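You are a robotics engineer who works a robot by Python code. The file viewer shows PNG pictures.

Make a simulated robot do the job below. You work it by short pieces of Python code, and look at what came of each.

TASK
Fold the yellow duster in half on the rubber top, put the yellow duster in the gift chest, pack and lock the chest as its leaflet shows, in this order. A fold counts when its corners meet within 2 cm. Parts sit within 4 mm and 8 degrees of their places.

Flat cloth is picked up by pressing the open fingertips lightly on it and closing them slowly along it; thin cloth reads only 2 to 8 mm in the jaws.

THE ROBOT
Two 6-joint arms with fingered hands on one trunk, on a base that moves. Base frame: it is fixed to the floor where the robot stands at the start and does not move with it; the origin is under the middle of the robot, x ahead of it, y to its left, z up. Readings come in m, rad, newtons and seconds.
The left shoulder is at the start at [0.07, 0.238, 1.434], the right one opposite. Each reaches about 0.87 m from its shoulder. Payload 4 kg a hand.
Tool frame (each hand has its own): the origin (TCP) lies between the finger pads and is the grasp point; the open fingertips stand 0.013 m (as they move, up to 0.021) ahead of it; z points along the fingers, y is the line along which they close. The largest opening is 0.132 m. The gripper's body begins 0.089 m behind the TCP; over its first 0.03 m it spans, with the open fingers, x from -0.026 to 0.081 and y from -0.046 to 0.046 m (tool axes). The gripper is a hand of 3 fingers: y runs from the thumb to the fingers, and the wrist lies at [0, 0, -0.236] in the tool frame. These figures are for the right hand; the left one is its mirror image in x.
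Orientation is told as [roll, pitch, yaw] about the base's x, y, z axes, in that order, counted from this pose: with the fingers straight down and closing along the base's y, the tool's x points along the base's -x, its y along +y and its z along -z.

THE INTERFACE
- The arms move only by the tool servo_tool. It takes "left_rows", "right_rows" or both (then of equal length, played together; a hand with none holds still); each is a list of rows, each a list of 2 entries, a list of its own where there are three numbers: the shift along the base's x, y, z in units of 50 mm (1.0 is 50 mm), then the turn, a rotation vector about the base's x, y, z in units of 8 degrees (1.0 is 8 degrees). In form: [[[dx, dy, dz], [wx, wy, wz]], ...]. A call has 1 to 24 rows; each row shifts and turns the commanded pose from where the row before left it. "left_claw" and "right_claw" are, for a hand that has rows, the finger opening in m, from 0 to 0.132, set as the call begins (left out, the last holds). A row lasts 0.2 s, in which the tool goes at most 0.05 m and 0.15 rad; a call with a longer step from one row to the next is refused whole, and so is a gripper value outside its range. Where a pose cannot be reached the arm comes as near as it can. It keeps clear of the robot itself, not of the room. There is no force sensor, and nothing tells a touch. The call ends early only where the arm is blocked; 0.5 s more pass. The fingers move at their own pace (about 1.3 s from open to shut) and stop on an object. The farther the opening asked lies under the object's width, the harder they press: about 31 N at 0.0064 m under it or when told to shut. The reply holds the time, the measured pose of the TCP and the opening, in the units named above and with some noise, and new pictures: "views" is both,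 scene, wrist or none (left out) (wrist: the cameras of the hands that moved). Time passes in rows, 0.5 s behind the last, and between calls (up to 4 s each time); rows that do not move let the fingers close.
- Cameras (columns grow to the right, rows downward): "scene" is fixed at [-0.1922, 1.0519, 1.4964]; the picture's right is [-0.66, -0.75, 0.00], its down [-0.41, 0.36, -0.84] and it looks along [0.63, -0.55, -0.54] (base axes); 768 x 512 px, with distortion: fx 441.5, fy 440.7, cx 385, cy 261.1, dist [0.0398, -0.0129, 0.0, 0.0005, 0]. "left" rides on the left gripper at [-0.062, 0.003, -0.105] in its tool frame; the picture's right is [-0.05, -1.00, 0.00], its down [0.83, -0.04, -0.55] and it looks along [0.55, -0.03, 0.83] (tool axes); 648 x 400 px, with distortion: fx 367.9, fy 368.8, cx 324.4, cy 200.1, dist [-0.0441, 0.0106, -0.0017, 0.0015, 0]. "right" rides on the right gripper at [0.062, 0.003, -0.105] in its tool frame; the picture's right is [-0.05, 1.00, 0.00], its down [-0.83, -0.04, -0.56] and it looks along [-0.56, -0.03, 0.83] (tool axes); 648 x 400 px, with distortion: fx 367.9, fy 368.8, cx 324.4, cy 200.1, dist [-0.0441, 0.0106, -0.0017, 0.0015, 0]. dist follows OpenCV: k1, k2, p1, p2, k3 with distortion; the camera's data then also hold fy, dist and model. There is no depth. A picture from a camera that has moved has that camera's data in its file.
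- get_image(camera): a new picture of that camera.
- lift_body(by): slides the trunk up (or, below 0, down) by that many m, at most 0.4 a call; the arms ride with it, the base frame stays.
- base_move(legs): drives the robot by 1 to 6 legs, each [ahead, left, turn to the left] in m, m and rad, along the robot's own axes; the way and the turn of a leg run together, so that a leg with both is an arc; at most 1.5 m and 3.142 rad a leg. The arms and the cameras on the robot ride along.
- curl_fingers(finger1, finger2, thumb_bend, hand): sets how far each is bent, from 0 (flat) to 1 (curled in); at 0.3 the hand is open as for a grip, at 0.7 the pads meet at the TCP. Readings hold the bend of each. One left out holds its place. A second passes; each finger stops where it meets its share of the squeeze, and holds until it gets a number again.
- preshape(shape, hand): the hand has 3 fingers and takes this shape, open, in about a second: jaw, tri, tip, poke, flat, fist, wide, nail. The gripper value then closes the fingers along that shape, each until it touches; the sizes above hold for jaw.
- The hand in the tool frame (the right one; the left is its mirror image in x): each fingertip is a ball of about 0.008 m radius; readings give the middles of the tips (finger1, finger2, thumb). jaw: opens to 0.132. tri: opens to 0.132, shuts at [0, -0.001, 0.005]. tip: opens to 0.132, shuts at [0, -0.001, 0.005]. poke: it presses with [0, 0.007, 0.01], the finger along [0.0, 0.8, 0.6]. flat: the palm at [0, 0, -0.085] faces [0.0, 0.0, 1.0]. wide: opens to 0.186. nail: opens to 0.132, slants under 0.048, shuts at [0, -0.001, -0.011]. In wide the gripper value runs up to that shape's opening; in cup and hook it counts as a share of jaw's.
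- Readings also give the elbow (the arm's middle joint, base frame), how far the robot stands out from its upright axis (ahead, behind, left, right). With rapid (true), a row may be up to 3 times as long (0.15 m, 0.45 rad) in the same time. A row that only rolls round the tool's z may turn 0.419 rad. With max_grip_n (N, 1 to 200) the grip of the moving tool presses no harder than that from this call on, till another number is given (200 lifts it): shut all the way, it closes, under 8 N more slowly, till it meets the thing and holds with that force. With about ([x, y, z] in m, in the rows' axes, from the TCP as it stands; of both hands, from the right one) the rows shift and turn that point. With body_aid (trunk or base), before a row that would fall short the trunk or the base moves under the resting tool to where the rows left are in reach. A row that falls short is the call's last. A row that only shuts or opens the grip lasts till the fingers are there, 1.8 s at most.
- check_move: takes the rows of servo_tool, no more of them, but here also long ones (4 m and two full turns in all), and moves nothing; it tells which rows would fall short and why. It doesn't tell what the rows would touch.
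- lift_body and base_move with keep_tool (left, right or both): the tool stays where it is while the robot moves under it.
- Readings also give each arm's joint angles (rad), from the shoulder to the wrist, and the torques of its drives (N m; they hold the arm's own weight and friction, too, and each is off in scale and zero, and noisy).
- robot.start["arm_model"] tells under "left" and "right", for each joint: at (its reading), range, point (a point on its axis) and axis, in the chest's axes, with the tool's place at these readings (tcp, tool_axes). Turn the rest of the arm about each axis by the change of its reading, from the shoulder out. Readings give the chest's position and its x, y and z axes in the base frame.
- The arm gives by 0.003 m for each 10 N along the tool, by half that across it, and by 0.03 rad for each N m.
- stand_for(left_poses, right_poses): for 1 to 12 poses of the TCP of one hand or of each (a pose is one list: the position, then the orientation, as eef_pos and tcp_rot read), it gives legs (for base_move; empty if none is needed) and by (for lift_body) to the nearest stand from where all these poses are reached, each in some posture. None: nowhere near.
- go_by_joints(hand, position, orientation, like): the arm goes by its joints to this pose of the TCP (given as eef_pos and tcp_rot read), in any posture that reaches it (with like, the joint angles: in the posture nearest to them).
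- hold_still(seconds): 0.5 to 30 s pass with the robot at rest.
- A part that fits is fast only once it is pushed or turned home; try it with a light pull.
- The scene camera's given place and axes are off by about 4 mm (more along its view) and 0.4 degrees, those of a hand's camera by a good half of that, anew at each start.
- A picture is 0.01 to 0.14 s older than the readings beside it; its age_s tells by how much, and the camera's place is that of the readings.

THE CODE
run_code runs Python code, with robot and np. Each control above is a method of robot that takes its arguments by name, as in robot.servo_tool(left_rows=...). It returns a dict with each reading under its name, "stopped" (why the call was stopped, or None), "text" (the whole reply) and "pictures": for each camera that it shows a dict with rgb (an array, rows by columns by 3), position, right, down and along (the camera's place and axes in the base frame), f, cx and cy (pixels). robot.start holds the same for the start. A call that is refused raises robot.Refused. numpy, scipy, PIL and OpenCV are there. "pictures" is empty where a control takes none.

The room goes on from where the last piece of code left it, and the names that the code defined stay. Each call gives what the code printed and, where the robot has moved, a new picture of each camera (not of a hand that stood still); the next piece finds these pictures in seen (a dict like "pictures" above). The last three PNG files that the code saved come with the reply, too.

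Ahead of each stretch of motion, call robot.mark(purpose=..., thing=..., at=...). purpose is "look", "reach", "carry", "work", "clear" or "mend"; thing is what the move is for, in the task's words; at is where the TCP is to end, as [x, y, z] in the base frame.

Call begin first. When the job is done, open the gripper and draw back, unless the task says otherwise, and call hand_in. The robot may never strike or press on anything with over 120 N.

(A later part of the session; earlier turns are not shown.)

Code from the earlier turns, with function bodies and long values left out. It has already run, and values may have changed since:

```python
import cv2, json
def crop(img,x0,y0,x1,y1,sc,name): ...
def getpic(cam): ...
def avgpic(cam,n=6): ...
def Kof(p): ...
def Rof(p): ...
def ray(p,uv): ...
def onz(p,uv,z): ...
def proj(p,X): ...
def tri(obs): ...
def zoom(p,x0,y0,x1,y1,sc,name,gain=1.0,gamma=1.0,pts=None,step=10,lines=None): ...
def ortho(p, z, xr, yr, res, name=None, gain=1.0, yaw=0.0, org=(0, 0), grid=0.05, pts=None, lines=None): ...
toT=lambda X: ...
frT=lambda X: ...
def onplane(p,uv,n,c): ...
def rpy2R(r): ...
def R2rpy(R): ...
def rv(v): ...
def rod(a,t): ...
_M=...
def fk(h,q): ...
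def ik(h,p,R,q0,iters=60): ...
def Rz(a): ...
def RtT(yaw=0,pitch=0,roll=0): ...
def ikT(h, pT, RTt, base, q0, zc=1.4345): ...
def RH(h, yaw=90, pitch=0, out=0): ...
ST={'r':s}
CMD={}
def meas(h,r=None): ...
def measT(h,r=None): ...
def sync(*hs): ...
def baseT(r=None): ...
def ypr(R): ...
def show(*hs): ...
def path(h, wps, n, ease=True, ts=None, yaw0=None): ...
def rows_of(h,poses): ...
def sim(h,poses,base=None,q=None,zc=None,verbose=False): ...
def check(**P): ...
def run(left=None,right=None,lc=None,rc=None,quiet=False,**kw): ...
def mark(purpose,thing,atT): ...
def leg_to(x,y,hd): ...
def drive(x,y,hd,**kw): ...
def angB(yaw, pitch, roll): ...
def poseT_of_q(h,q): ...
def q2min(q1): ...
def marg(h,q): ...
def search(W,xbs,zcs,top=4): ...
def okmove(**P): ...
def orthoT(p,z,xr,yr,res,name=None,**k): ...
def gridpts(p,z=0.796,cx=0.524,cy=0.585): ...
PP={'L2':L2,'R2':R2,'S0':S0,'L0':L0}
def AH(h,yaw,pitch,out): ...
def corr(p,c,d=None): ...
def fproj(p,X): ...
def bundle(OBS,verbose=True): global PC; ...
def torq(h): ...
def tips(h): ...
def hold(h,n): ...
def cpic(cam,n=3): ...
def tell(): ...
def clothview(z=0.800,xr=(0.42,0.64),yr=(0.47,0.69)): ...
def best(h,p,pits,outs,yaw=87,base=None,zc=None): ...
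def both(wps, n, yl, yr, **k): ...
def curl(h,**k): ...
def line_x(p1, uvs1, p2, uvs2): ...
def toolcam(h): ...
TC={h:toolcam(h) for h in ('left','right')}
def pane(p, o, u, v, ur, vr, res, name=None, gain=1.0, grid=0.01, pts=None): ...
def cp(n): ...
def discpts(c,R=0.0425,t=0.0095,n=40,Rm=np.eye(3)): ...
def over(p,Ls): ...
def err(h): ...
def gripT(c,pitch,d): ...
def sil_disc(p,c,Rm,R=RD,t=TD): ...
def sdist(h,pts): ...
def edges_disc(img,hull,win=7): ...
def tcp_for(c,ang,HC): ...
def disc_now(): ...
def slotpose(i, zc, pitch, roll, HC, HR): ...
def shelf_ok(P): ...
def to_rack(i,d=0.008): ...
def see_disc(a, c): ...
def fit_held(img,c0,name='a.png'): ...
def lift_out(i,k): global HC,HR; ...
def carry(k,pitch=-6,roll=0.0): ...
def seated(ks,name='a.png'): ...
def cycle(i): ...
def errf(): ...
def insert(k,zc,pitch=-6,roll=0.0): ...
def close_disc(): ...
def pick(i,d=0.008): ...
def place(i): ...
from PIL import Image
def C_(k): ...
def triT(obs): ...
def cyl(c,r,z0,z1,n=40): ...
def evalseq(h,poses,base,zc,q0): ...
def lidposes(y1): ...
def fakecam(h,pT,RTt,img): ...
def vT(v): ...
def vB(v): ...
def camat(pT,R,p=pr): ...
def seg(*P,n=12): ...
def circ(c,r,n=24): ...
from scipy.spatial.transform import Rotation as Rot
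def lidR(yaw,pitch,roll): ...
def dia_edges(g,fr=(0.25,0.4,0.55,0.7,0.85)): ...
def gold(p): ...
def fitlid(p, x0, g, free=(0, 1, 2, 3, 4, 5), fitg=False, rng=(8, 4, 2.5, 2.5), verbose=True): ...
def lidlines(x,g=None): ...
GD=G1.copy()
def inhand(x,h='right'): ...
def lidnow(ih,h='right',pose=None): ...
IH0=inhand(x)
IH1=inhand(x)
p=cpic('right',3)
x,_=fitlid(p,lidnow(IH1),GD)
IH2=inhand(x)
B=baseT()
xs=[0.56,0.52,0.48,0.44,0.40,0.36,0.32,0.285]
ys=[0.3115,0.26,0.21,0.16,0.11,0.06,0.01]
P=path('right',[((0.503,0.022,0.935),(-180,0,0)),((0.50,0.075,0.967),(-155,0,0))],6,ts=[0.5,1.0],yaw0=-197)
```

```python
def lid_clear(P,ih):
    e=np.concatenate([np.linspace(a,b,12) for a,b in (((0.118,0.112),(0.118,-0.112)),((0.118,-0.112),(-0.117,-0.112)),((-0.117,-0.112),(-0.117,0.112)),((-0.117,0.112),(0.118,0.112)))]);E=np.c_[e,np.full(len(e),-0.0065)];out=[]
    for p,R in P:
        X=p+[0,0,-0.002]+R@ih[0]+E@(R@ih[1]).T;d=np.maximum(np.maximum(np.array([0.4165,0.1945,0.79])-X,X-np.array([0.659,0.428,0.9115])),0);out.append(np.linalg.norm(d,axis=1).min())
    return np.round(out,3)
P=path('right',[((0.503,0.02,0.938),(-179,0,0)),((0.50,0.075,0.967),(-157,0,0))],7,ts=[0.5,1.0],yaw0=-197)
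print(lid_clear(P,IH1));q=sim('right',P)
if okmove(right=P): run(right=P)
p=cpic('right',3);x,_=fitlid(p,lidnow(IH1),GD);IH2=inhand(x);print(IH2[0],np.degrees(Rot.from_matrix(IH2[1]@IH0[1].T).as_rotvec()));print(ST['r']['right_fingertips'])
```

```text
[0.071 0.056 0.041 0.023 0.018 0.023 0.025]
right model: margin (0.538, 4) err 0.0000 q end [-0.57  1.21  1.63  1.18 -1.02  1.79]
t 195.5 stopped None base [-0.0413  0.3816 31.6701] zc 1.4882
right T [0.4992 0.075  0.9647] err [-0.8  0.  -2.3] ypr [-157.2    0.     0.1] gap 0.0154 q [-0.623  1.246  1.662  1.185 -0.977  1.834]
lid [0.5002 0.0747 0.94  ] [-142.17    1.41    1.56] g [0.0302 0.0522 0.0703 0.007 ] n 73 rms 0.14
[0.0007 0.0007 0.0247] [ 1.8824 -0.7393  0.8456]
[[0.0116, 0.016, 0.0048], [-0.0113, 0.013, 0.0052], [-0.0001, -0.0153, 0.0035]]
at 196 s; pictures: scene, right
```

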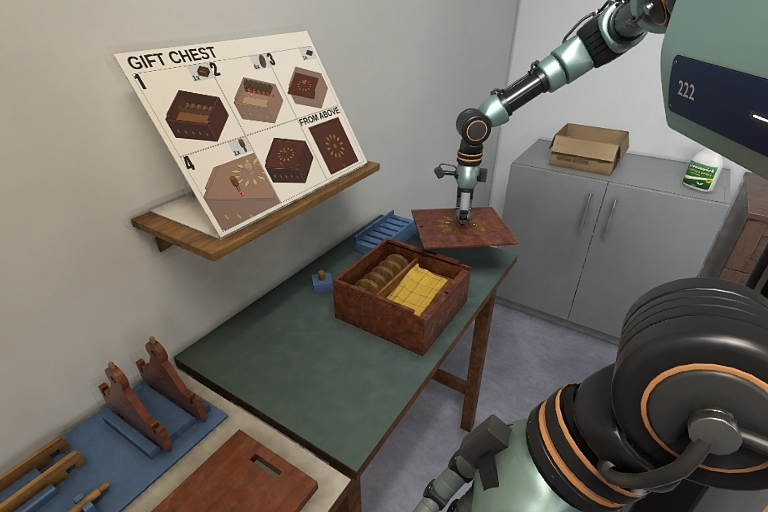

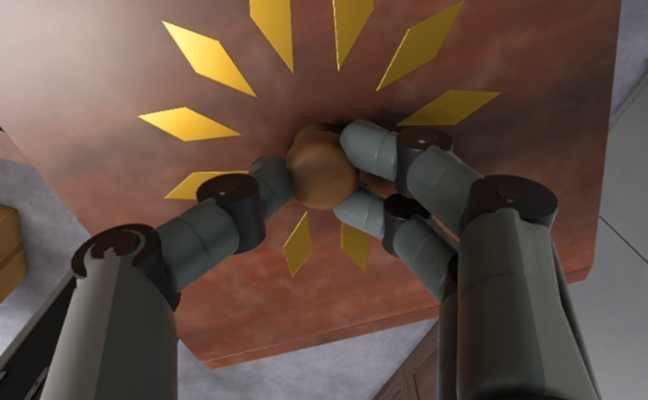

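```python
def ih_from(p,x):
    # lid pose in the tool frame by way of the camera alone (free of the readings' noise)
    Rc=np.array([vT(p[k]) for k in ('right','down','along')]);Tc=np.array([TC['right'][k] for k in ('right','down','along')]);M=Tc.T@Rc
    U,_,Vt=np.linalg.svd(M);M=U@Vt
    return TC['right']['position']+M@(x[:3]-toT(p['position'])),M@lidR(*x[3:])
p=cpic('right',5);x,_=fitlid(p,x,GD);IH=ih_from(p,x);print(IH[0],np.degrees(Rot.from_matrix(IH[1]@IH2[1].T).as_rotvec()))
def handfor(xl,ih):
    R=lidR(*xl[3:])@ih[1].T;return np.array(xl[:3])-R@ih[0],R
def wp(xl,ih=None,off=0):
    p,R=handfor(xl,ih or IH);return (p+off,tuple(ypr(R)))
off=np.array([0.0005,0.0005,0.002])
W=[wp((0.45,0.155,0.943,-103,0,0)),wp((0.36,0.245,0.942,-53,0,0)),wp((0.29,0.30,0.936,-9,0,0)),wp((0.281,0.3115,0.925,0,0,0),off=off),wp((0.283,0.3115,0.907,0,0,0),off=off)]
print(W)
P=path('right',W,24,ts=[0.225,0.51,0.77,0.87,1.0],yaw0=-157)
print(lid_clear(P,IH));q=sim('right',P);check(right=P)
```

```text
lid [0.5001 0.0747 0.9399] [-142.18    1.39    1.6 ] g [0.0302 0.0522 0.0703 0.007 ] n 70 rms 0.14
[0.0018 0.0012 0.0241] [0.0831 0.0418 0.1006]
[(array([0.4472, 0.1541, 0.967 ]), (np.float64(-117.93806494941214), np.float64(-2.085097325361456), np.float64(-0.3656781807965945))), (array([0.3589, 0.2423, 0.966 ]), (np.float64(-67.96398502883817), np.float64(-1.6207494167243321), np.float64(1.3619686082824696))), (array([0.2911, 0.2973, 0.96  ]), (np.float64(-23.948753453868076), np.float64(-0.2195196984101584), np.float64(2.105498788111394))), (array([0.283 , 0.3095, 0.951 ]), (np.float64(-14.942640211027932), np.float64(0.11270508469148771), np.float64(2.113905314622547))), (array([0.285 , 0.3095, 0.933 ]), (np.float64(-14.942640211027932), np.float64(0.11270508469148771), np.float64(2.113905314622547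)))]
[0.025 0.024 0.023 0.023 0.023 0.023 0.022 0.022 0.022 0.022 0.022 0.022 0.022 0.021 0.02  0.019 0.018 0.016 0.015 0.018 0.017 0.017 0.016 0.015]
right model: margin (0.289, 16) err 0.0000 q end [-0.58  0.02  2.13  0.05 -1.54 -0.74]
right max step 0.02019674022373354 0.14390177026961049
every row is in reach
right fingertips at the last pose, as now bent (base frame): [[0.177, 0.391, 0.927], [0.201, 0.388, 0.926], [0.189, 0.36, 0.927]]
at 196 s; pictures: scene
```

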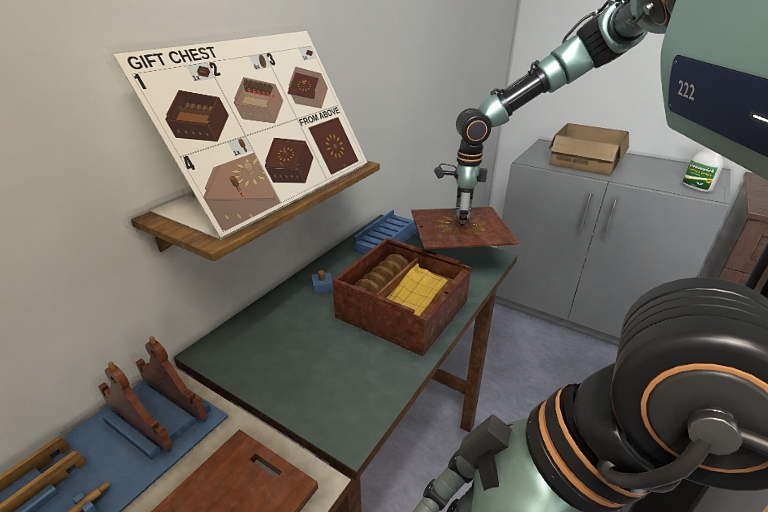

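```python
p=C_('S13');b=np.array([-0.0006,0.2994,0]);Rb=Rz(np.radians(32.13))
for uv in ((712,254),(660,365),(650,385)):
    o=Rb.T@(toT(p['position'])-b);d=Rb.T@vT(ray(p,uv))
    print(uv,[np.round(o+d*(yy-o[1])/d[1],3) for yy in (-0.1,0,0.1)])
```

```text
(712, 254) [array([-0.08 , -0.1  ,  1.073]), array([0.004, 0.   , 1.135]), array([0.087, 0.1  , 1.196])]
(660, 365) [array([-0.081, -0.1  ,  0.795]), array([0.003, 0.   , 0.897]), array([0.087, 0.1  , 0.999])]
(650, 385) [array([-0.08 , -0.1  ,  0.734]), array([0.004, 0.   , 0.844]), array([0.088, 0.1  , 0.955])]
at 196 s; pictures: none, as the robot has not moved
```

```python
run(right=P)
PP['R17']=avgpic('right',6);p=C_('R17');x,_=fitlid(p,lidnow(IH),GD);IHn=ih_from(p,x);print(IHn[0],np.degrees(Rot.from_matrix(IHn[1]@IH[1].T).as_rotvec()))
def lidout(x):
    R=lidR(*x[3:]);V=np.array([(-0.117,-0.1122,-0.0005),(0.108,-0.1122,-0.0005),(0.118,-0.1092,-0.0005),(0.118,0.1092,-0.0005),(0.108,0.1122,-0.0005),(-0.117,0.1122,-0.0005),(-0.117,-0.1122,-0.0005)]);return seg(*(x[:3]+V@R.T),n=30)
def chestl():
    return [circ((0.4257,0.3115,0.896),0.0048),seg((0.4165,0.4242,0.896),(0.4165,0.1987,0.896),n=30),seg((0.435,0.4242,0.896),(0.435,0.1987,0.896),n=30)]+[seg((0.4165,y,0.896),(0.4165,y,0.905),(0.446,y,0.905)) for y in (0.1987,0.4242)]
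zoom(p,160,260,648,400,3.8,'a.png',gain=1.6,step=20,lines=[fproj(p,l) for l in [lidout(x)]+chestl()])
zoom(p,160,260,648,400,3.8,'b.png',gain=1.6,step=20)
```

```text
t 201.2 stopped None base [-0.0413  0.3816 31.6701] zc 1.4866
right T [0.285  0.3079 0.9307] err [ 0.  -1.6 -2.3] ypr [-15.2  -0.2   2.2] gap 0.0155 q [-0.597  0.012  2.142  0.042 -1.52  -0.744]
lid [0.2831 0.3115 0.9054] [-0.52 -0.35  0.02] g [0.0302 0.0522 0.0703 0.007 ] n 109 rms 0.27
[0.0019 0.0013 0.0242] [ 0.0174 -0.1268  0.1564]
at 201 s; pictures: scene, right, a.png, b.png
```

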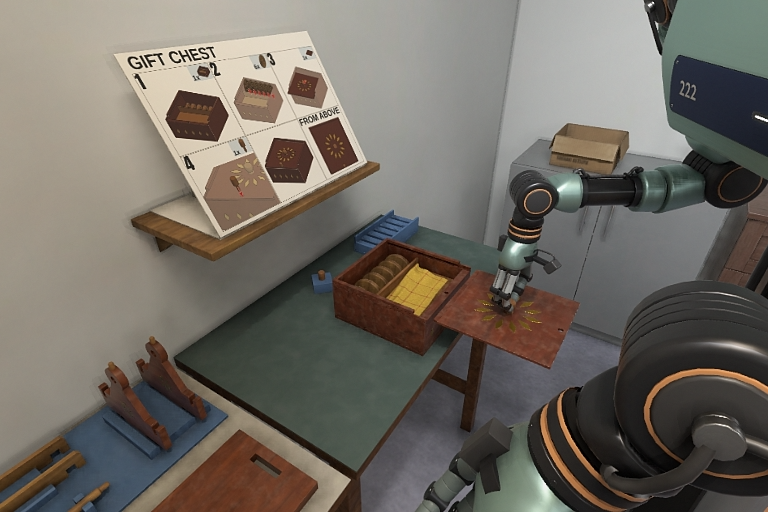

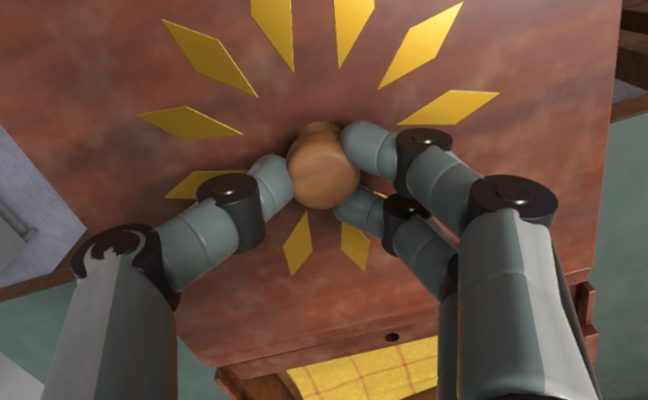

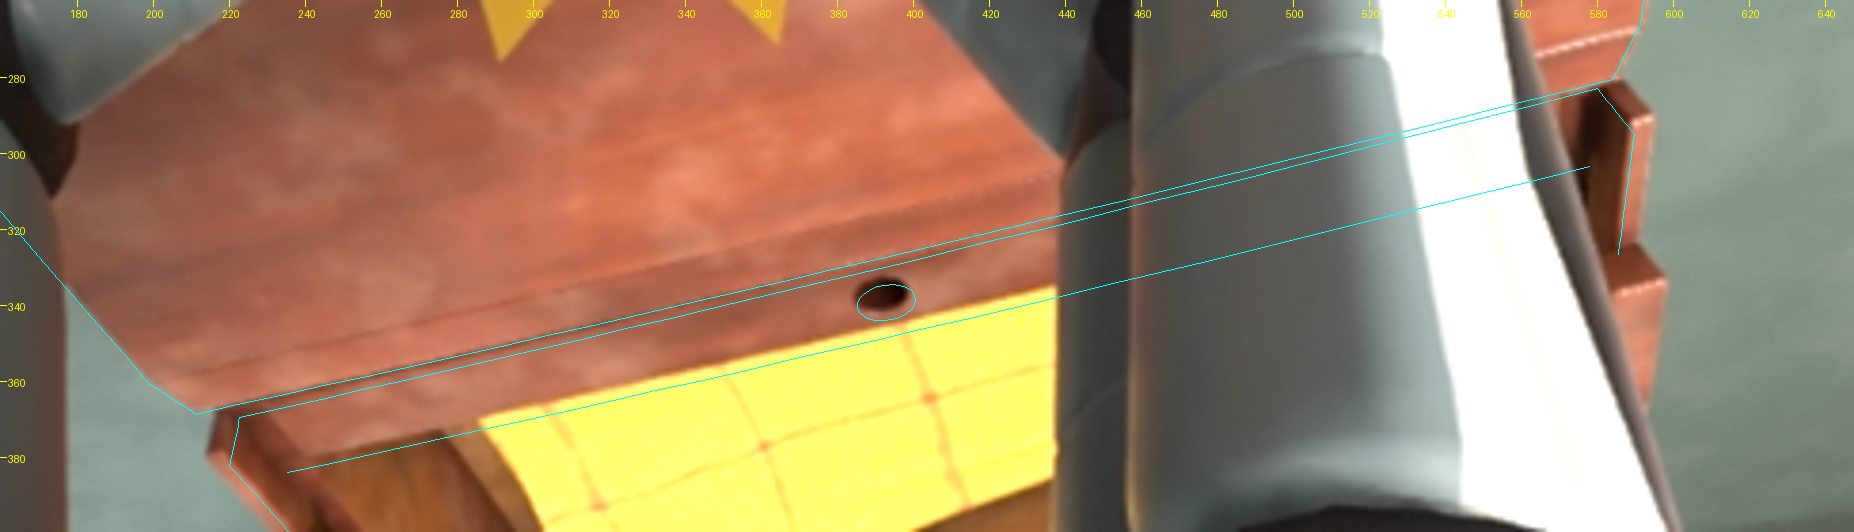

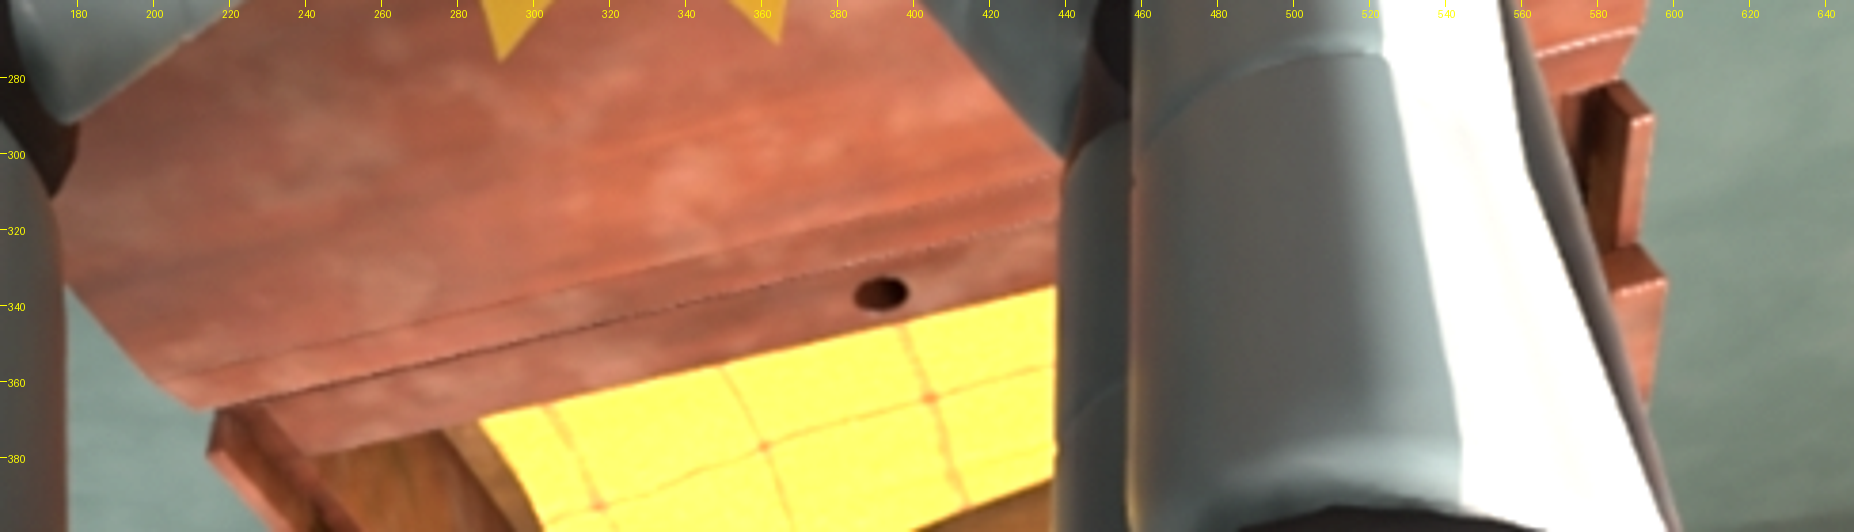

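```python
PP['S17']=avgpic('scene',10);s=C_('S17')
xs_=x.copy()
zoom(s,400,250,500,350,9,'a.png',gain=1.7,step=10,lines=[fproj(s,l) for l in [lidout(x)]+chestl()])
zoom(s,400,250,500,350,9,'b.png',gain=1.7,step=10)
W=Image.new('RGB',(1800,900));W.paste(Image.open('a.png'),(0,0));W.paste(Image.open('b.png'),(900,0));W.save('a.png')
zoom(p,195,345,275,400,11,'b.png',gain=1.7,step=5);zoom(p,550,260,610,350,9,'t.png',gain=1.7,step=5)
W=Image.new('RGB',(1430,810));W.paste(Image.open('b.png'),(0,0));W.paste(Image.open('t.png'),(890,0));W.save('b.png')
```

```text
at 201 s; pictures: a.png, t.png, b.png
```

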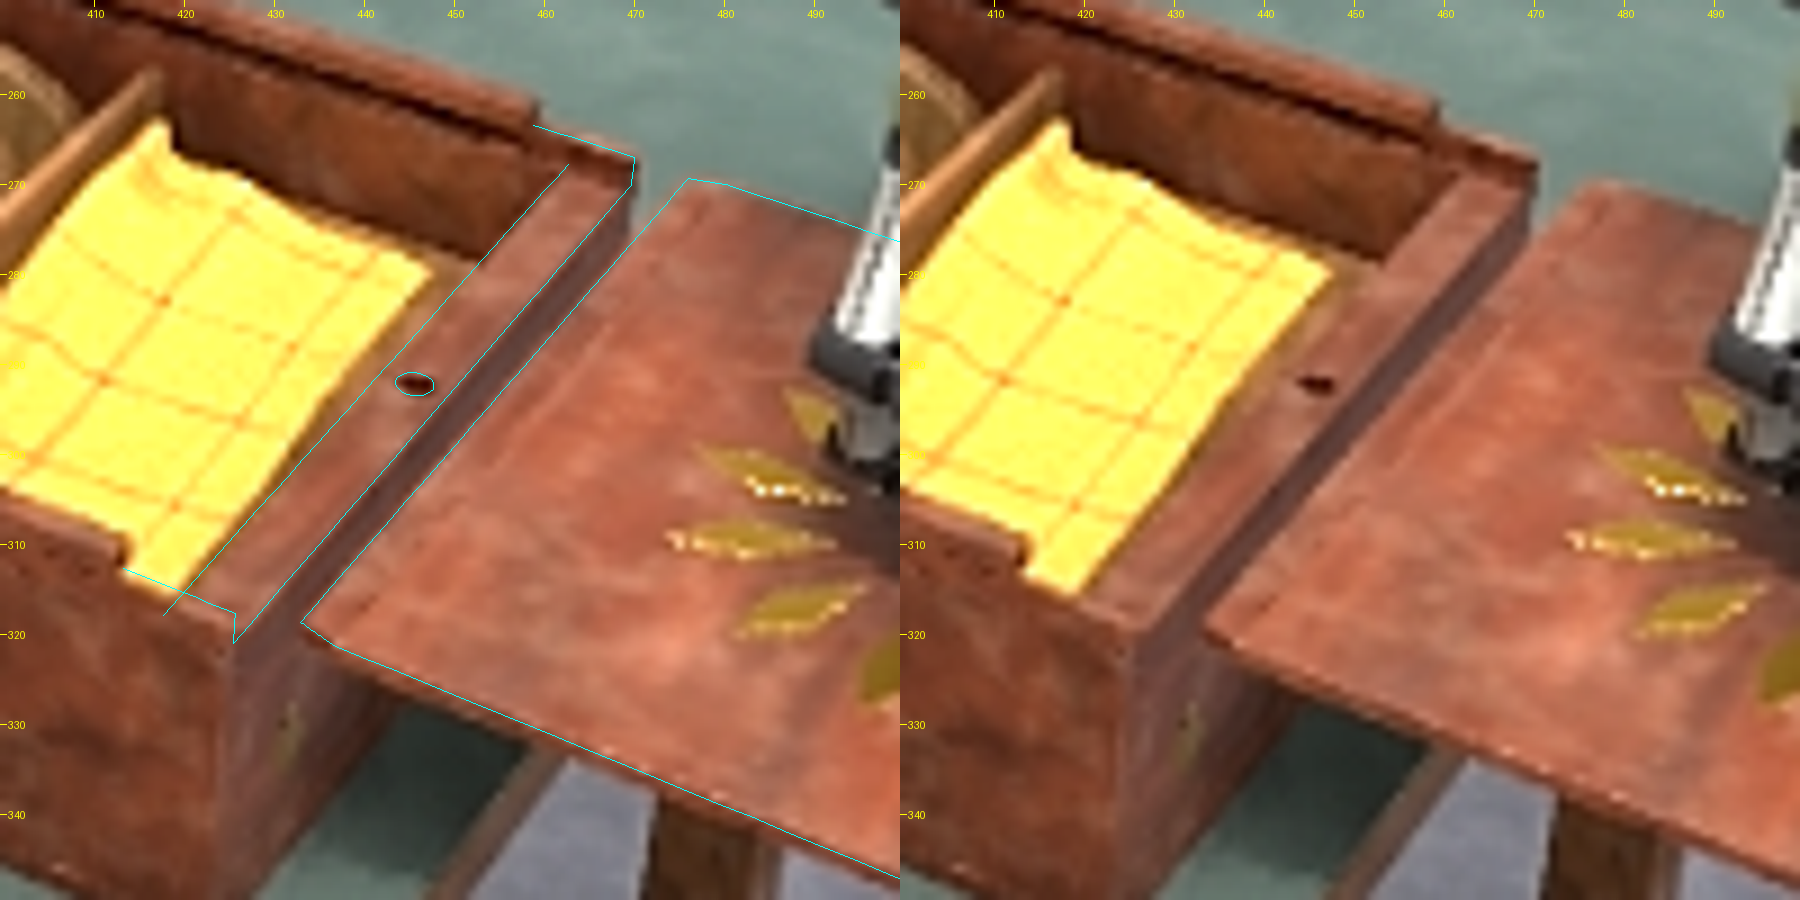

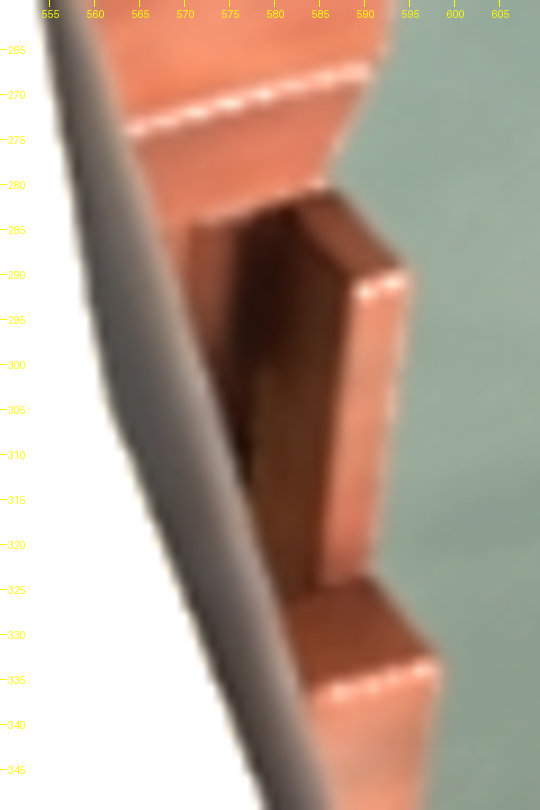

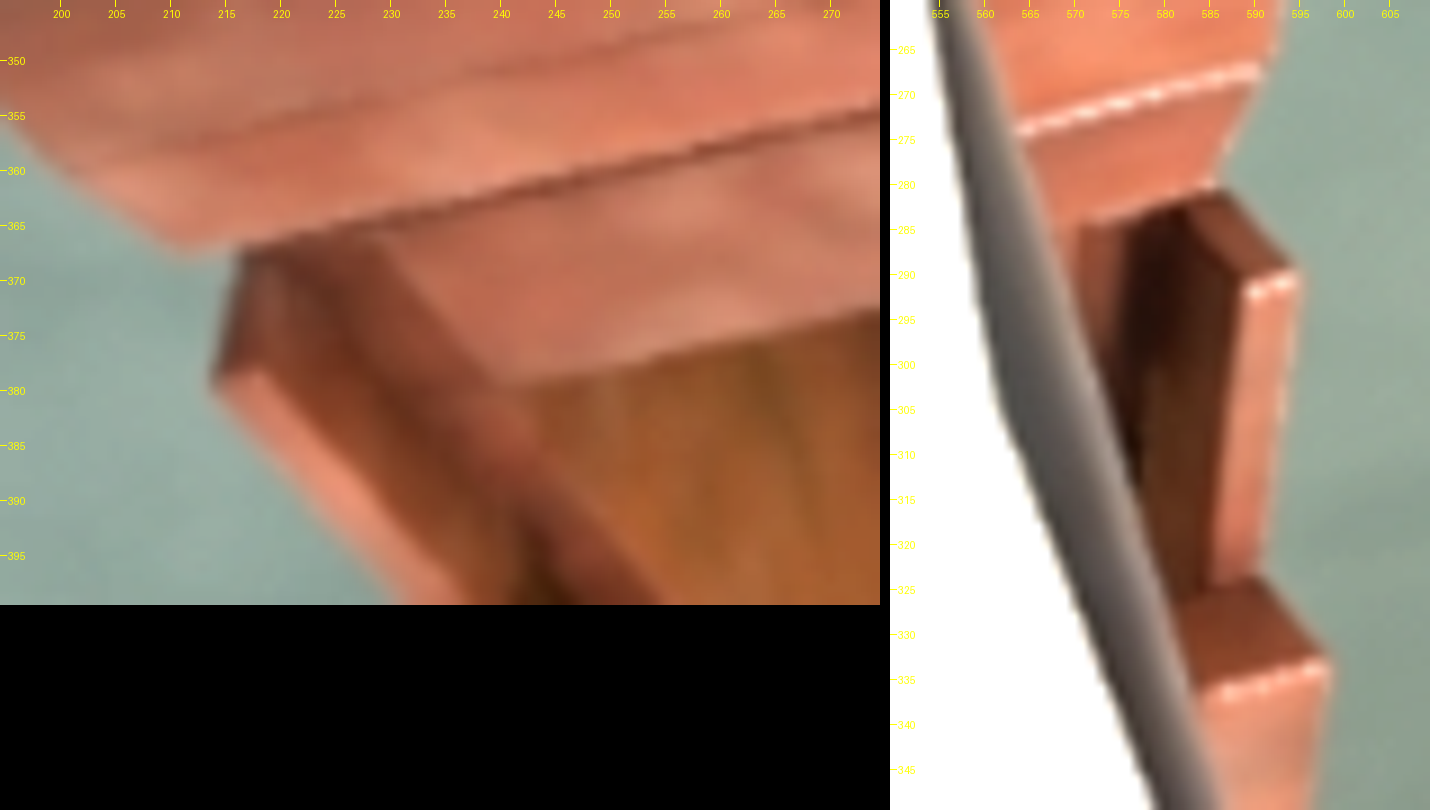

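```python
def onT(p,uv,z):
    d=ray(p,uv);return toT(p['position']+d*(z-p['position'][2])/d[2])
for z in (0.903,0.905):
    A=[onT(p,uv,z) for uv in ((213.6,379.5),(218.5,378.3),(588.7,291.5),(594.8,290))];print(z,np.round(A,4).tolist(),'mid',np.round((A[1]+A[2])/2,4),'w',round(A[2][1]-A[1][1],4),round(A[3][1]-A[0][1],4),'yaw',np.degrees(np.arctan2(-(A[2][0]-A[1][0]),A[2][1]-A[1][1])))
for z in (0.896,0.898):
    A=[onT(p,uv,z) for uv in ((391.2,337),(240,379.7),(275,372.3),(437,335))];print(z,np.round(A,4).tolist())
A=[onT(p,uv,0.905) for uv in ((200.5,360.5),(211,368.3),(585.3,280.3),(591,267.5))];print(np.round(A,4).tolist(),(A[0]+A[3])/2,(A[1]+A[2])/2)
print(np.round([onT(p,uv,0.905) for uv in ((584.8,324.5),(591,323.5),(235.5,397),(230,397))],4),onT(p,(598.3,333),0.9115))
```

```text
0.903 [[0.4151, 0.1944, 0.903], [0.415, 0.198, 0.903], [0.4164, 0.4249, 0.903], [0.4164, 0.4283, 0.903]] mid [0.4157 0.3115 0.903 ] w 0.2269 0.2339 yaw -0.35129715474242185
0.905 [[0.4122, 0.1964, 0.905], [0.4121, 0.1999, 0.905], [0.4135, 0.4235, 0.905], [0.4135, 0.4268, 0.905]] mid [0.4128 0.3117 0.905 ] w 0.2236 0.2304 yaw -0.35129715474240897
0.896 [[0.4231, 0.3111, 0.896], [0.4316, 0.204, 0.896], [0.4319, 0.2296, 0.896], [0.4321, 0.3385, 0.896]]
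0.898 [[0.4203, 0.3113, 0.898], [0.4286, 0.2058, 0.898], [0.429, 0.231, 0.898], [0.4291, 0.3384, 0.898]]
[[0.3913, 0.1988, 0.905], [0.4007, 0.2008, 0.905], [0.4033, 0.4209, 0.905], [0.3942, 0.4232, 0.905]] [0.3927 0.311  0.905 ] [0.402  0.3108 0.905 ]
[[0.4437 0.4237 0.905 ]
 [0.4442 0.4273 0.905 ]
 [0.436  0.2    0.905 ]
 [0.4347 0.1966 0.905 ]] [0.4447 0.4275 0.9115]
at 201 s; pictures: none, as the robot has not moved
```

```python
def shifted(d,dang=(0,0,0),about=None,h='right'):
    p,R=CMD[h];Rd=lidR(*dang);c=p if about is None else about
    return (c+Rd@(p-c)+np.array(d),tuple(ypr(Rd@R)))
c=CMD['right'][0]+[0,0,-0.024]
W=[shifted((0.012,0.0003,-0.0012),(0.3,0.25,0),c),shifted((0.040,0.0001,-0.0024),(0.3,0.25,0),c)]
P=path('right',W,6,ts=[0.35,1.0])
mark('work','lid',(0.5345,0.309,0.928))
T0=torq('right')
run(right=P)
def lidlook(name,n=5):
    PP[name]=avgpic('right',n);p=C_(name);x,_=fitlid(p,lidnow(IH),GD);I=ih_from(p,x);print('in hand',np.round((I[0]-IHn[0])*1000,2),np.degrees(Rot.from_matrix(I[1]@IHn[1].T).as_rotvec()),'torq',torq('right'));return p,x
p,x=lidlook('R18');print(T0)
zoom(p,160,240,648,400,3.8,'a.png',gain=1.6,step=20)
s=cpic('scene',6);zoom(s,380,240,500,350,8,'b.png',gain=1.7,step=10)
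```

```text
t 202.9 stopped None base [-0.0413  0.3816 31.6701] zc 1.4866
right T [0.3259 0.3078 0.9279] err [ 0.8 -1.8 -2.7] ypr [-14.7   0.5   2.3] gap 0.0155 q [-0.482  0.129  2.065  0.154 -1.566 -0.696]
lid [0.3238 0.3103 0.9031] [0.02 0.3  0.32] g [0.0302 0.0522 0.0703 0.007 ] n 101 rms 0.15
in hand [-0.03 -0.1   0.09] [-0.2868  0.0251  0.0232] torq [ 0.5   0.12  6.93 -0.25  0.33 -0.19]
[-0.85 -0.11  6.98 -0.16  0.17 -0.16]
at 203 s; pictures: scene, right, a.png, b.png
```

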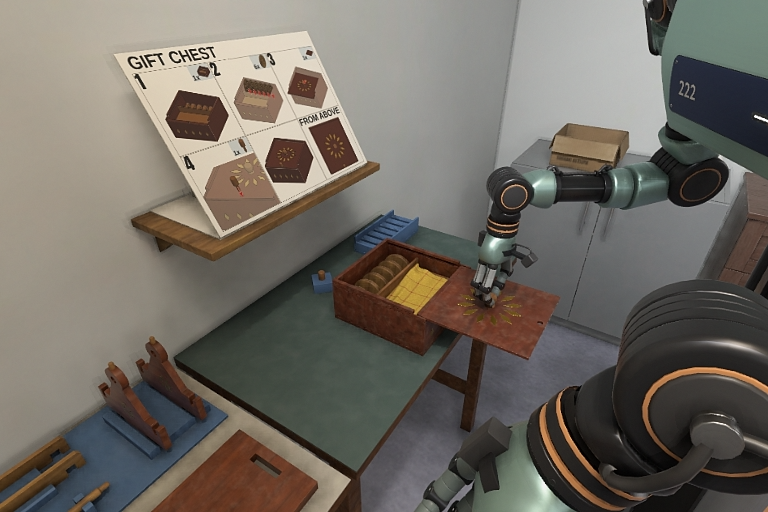

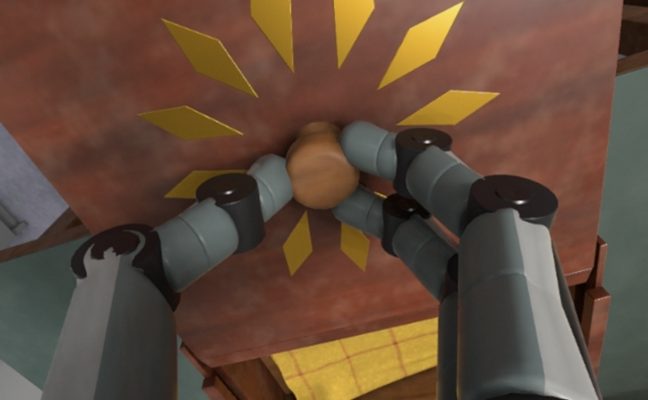

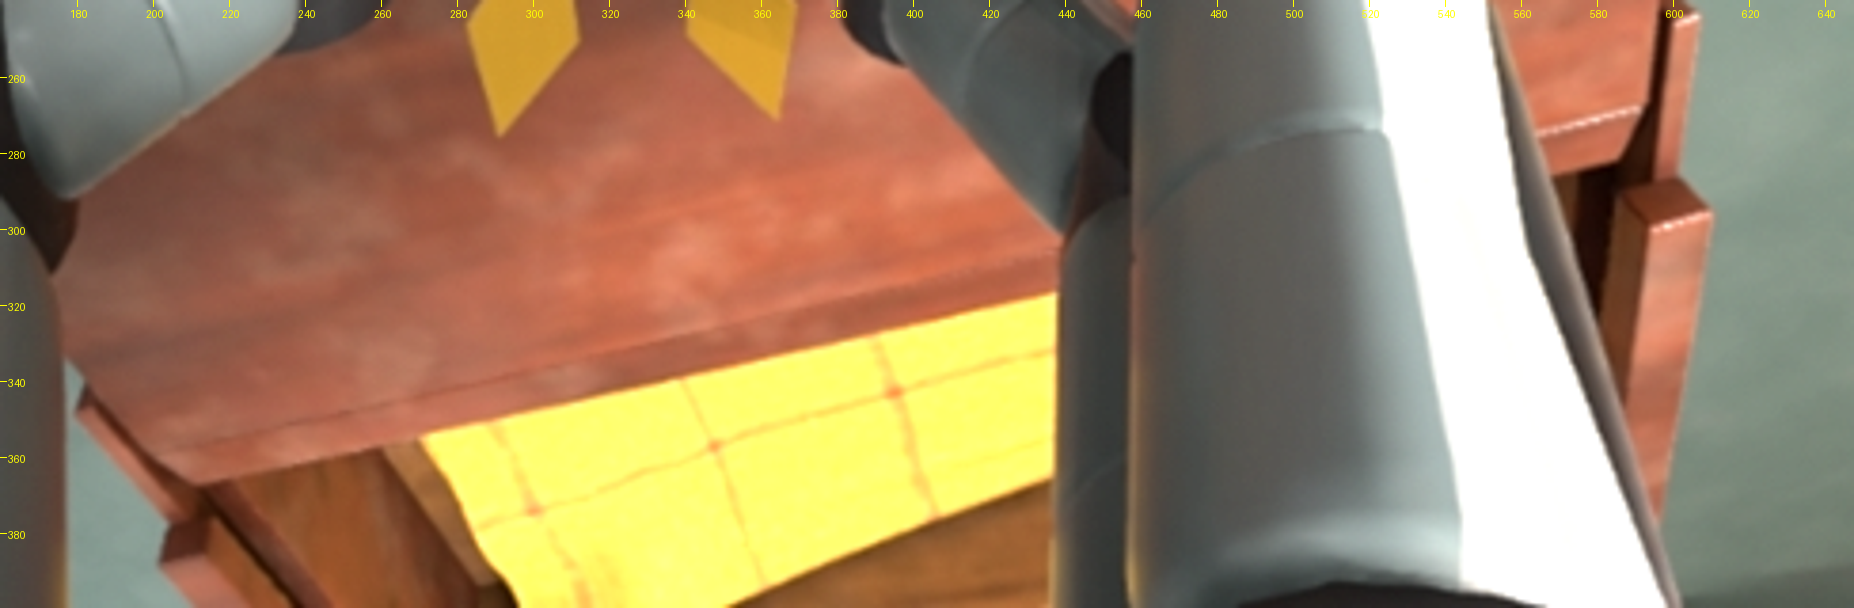

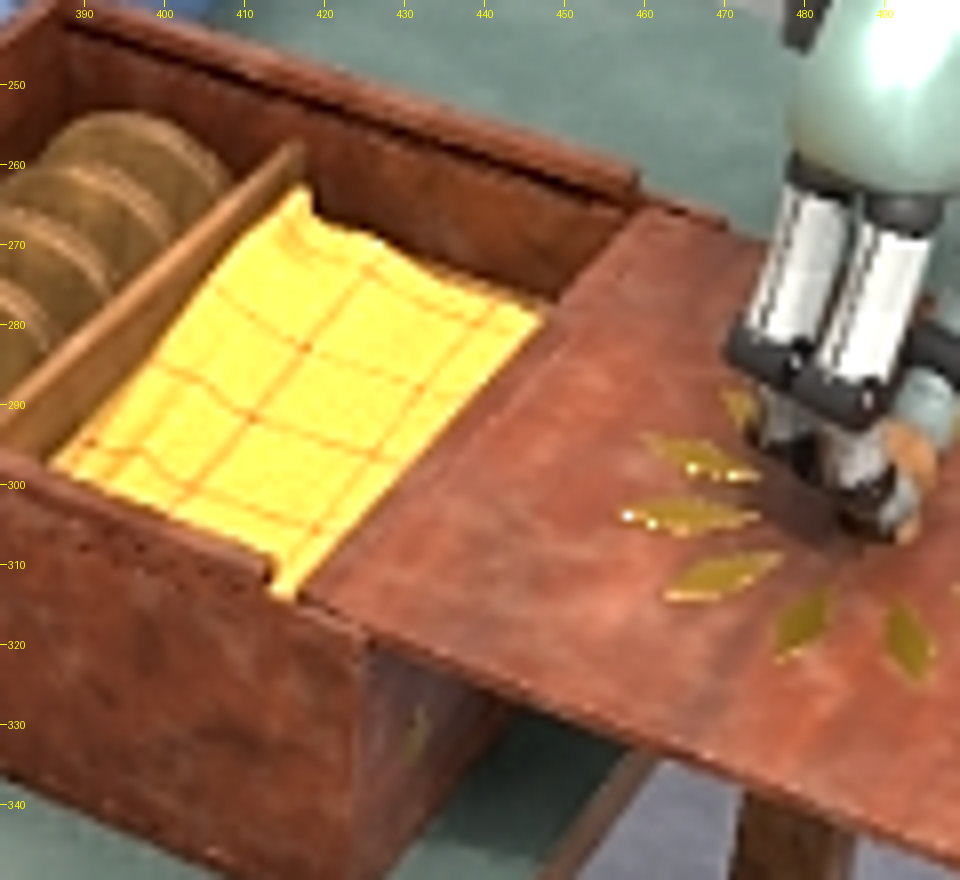

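```python
zoom(p,170,325,250,400,11,'b.png',gain=1.7,step=5);zoom(p,560,225,620,310,10,'t.png',gain=1.7,step=5)
W=Image.new('RGB',(1490,850));W.paste(Image.open('b.png'),(0,0));W.paste(Image.open('t.png'),(890,0));W.save('t.png')
```

```text
at 203 s; pictures: b.png, t.png
```

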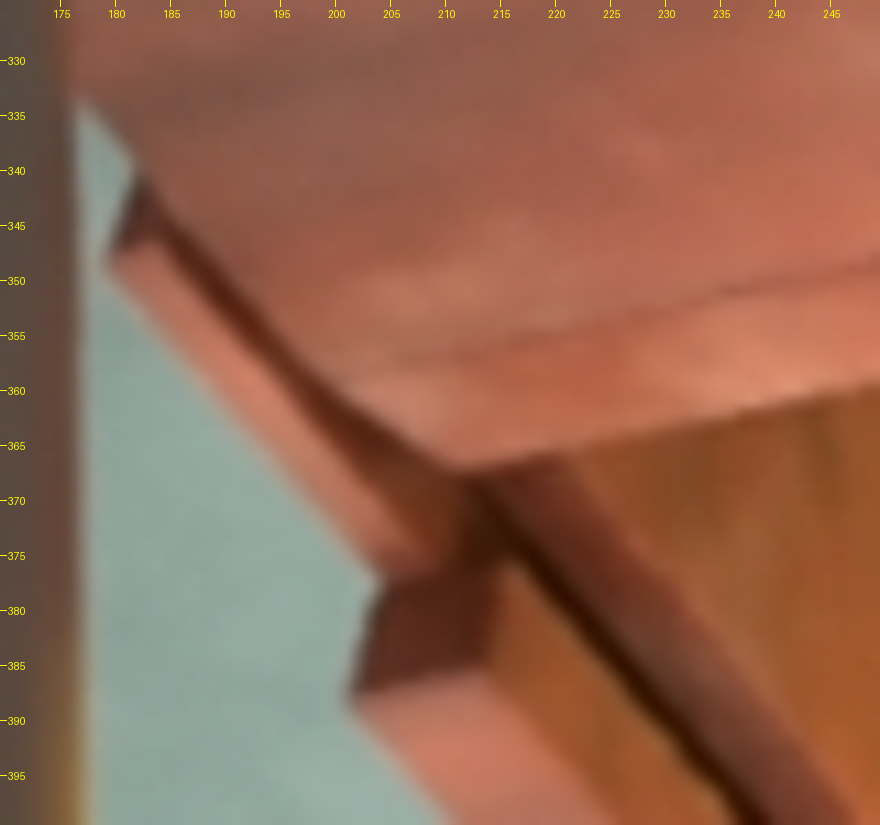

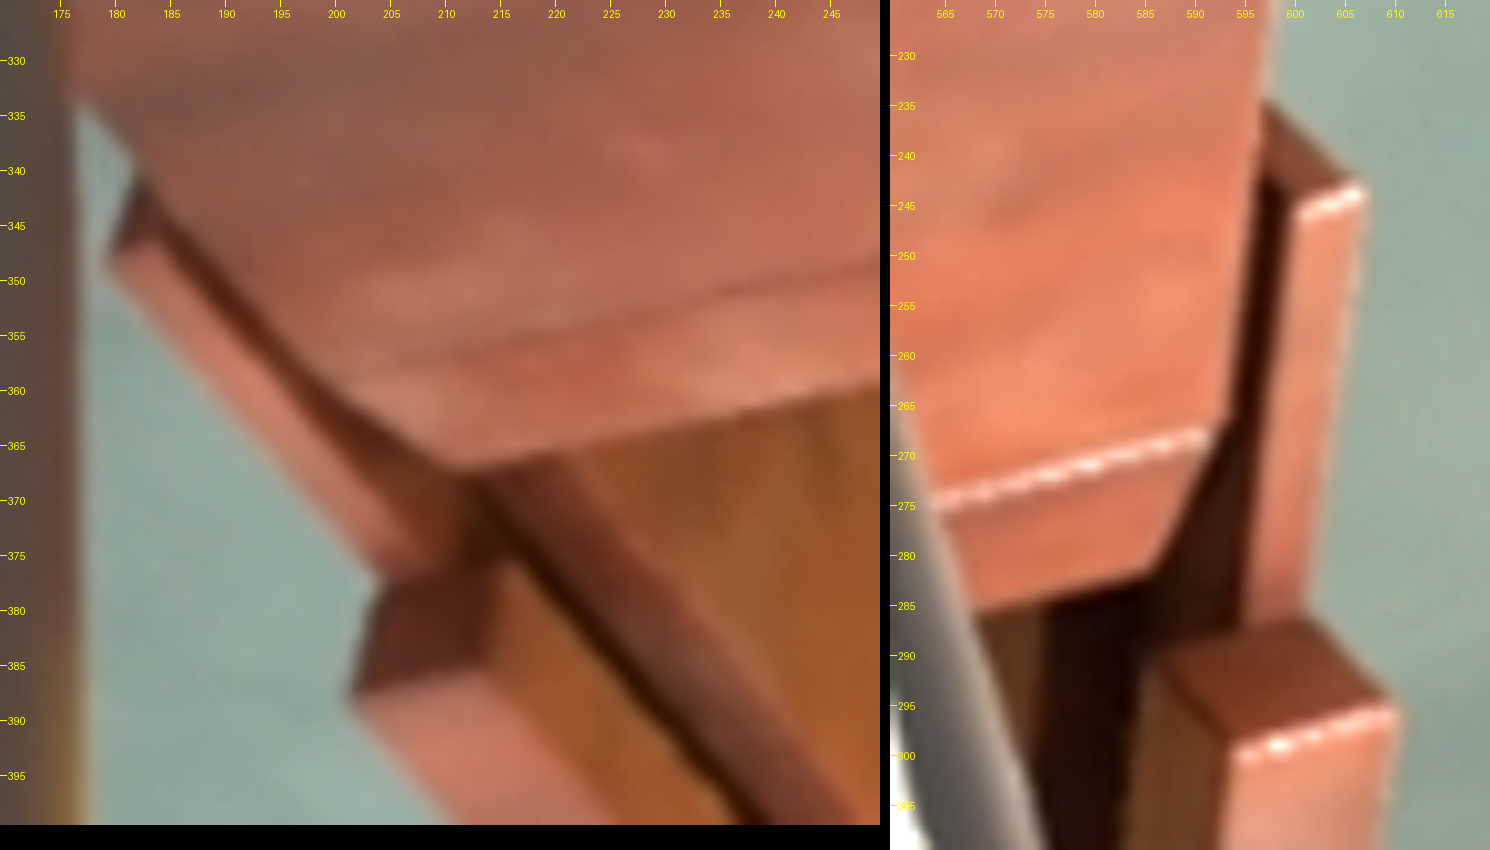

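```python
c=CMD['right'][0]+[0,0,-0.024]
W=[shifted((0.015,0.0004,0.0),(-0.15,-0.1,-0.1),c),shifted((0.085,0.0003,0.0),(-0.15,-0.2,-0.15),c)]
P=path('right',W,8,ts=[0.27,1.0])
run(right=P)
p,x=lidlook('R19')
zoom(p,0,100,648,400,2.8,'a.png',gain=1.6,step=20)
s=cpic('scene',6);zoom(s,320,225,520,365,7,'b.png',gain=1.7,step=10)
def sdiff(a,b,box):
    x0,y0,x1,y1=box;g=lambda p:cv2.cvtColor(p['rgb'][y0:y1,x0:x1],cv2.COLOR_RGB2GRAY).astype(np.float32)
    W=np.eye(2,3,dtype=np.float32);cc,W=cv2.findTransformECC(g(a),g(b),W,cv2.MOTION_TRANSLATION,(3,100,1e-6),None,1);return np.round(W[:,2],2)
print('chest shift px',sdiff(PP['S17'],s,(326,290,410,360)),'table ref',sdiff(PP['S17'],s,(160,330,260,450)))
```

```text
t 205.0 stopped None base [-0.0413  0.3816 31.6701] zc 1.4876
right T [0.4099 0.3075 0.929 ] err [-0.  -2.4 -1.6] ypr [-14.7   0.1   2. ] gap 0.0155 q [-0.26   0.272  1.881  0.291 -1.59  -0.675]
lid [0.4091 0.3105 0.9026] [-0.14  0.07  0.19] g [0.0302 0.0522 0.0703 0.007 ] n 110 rms 0.11
in hand [ 0.08 -0.13  0.14] [-0.3214  0.2762  0.1714] torq [ 3.48  3.11  7.32 -0.04  0.36 -0.15]
chest shift px [-0.07 -0.25] table ref [0.   0.01]
at 205 s; pictures: scene, right, a.png, b.png
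```

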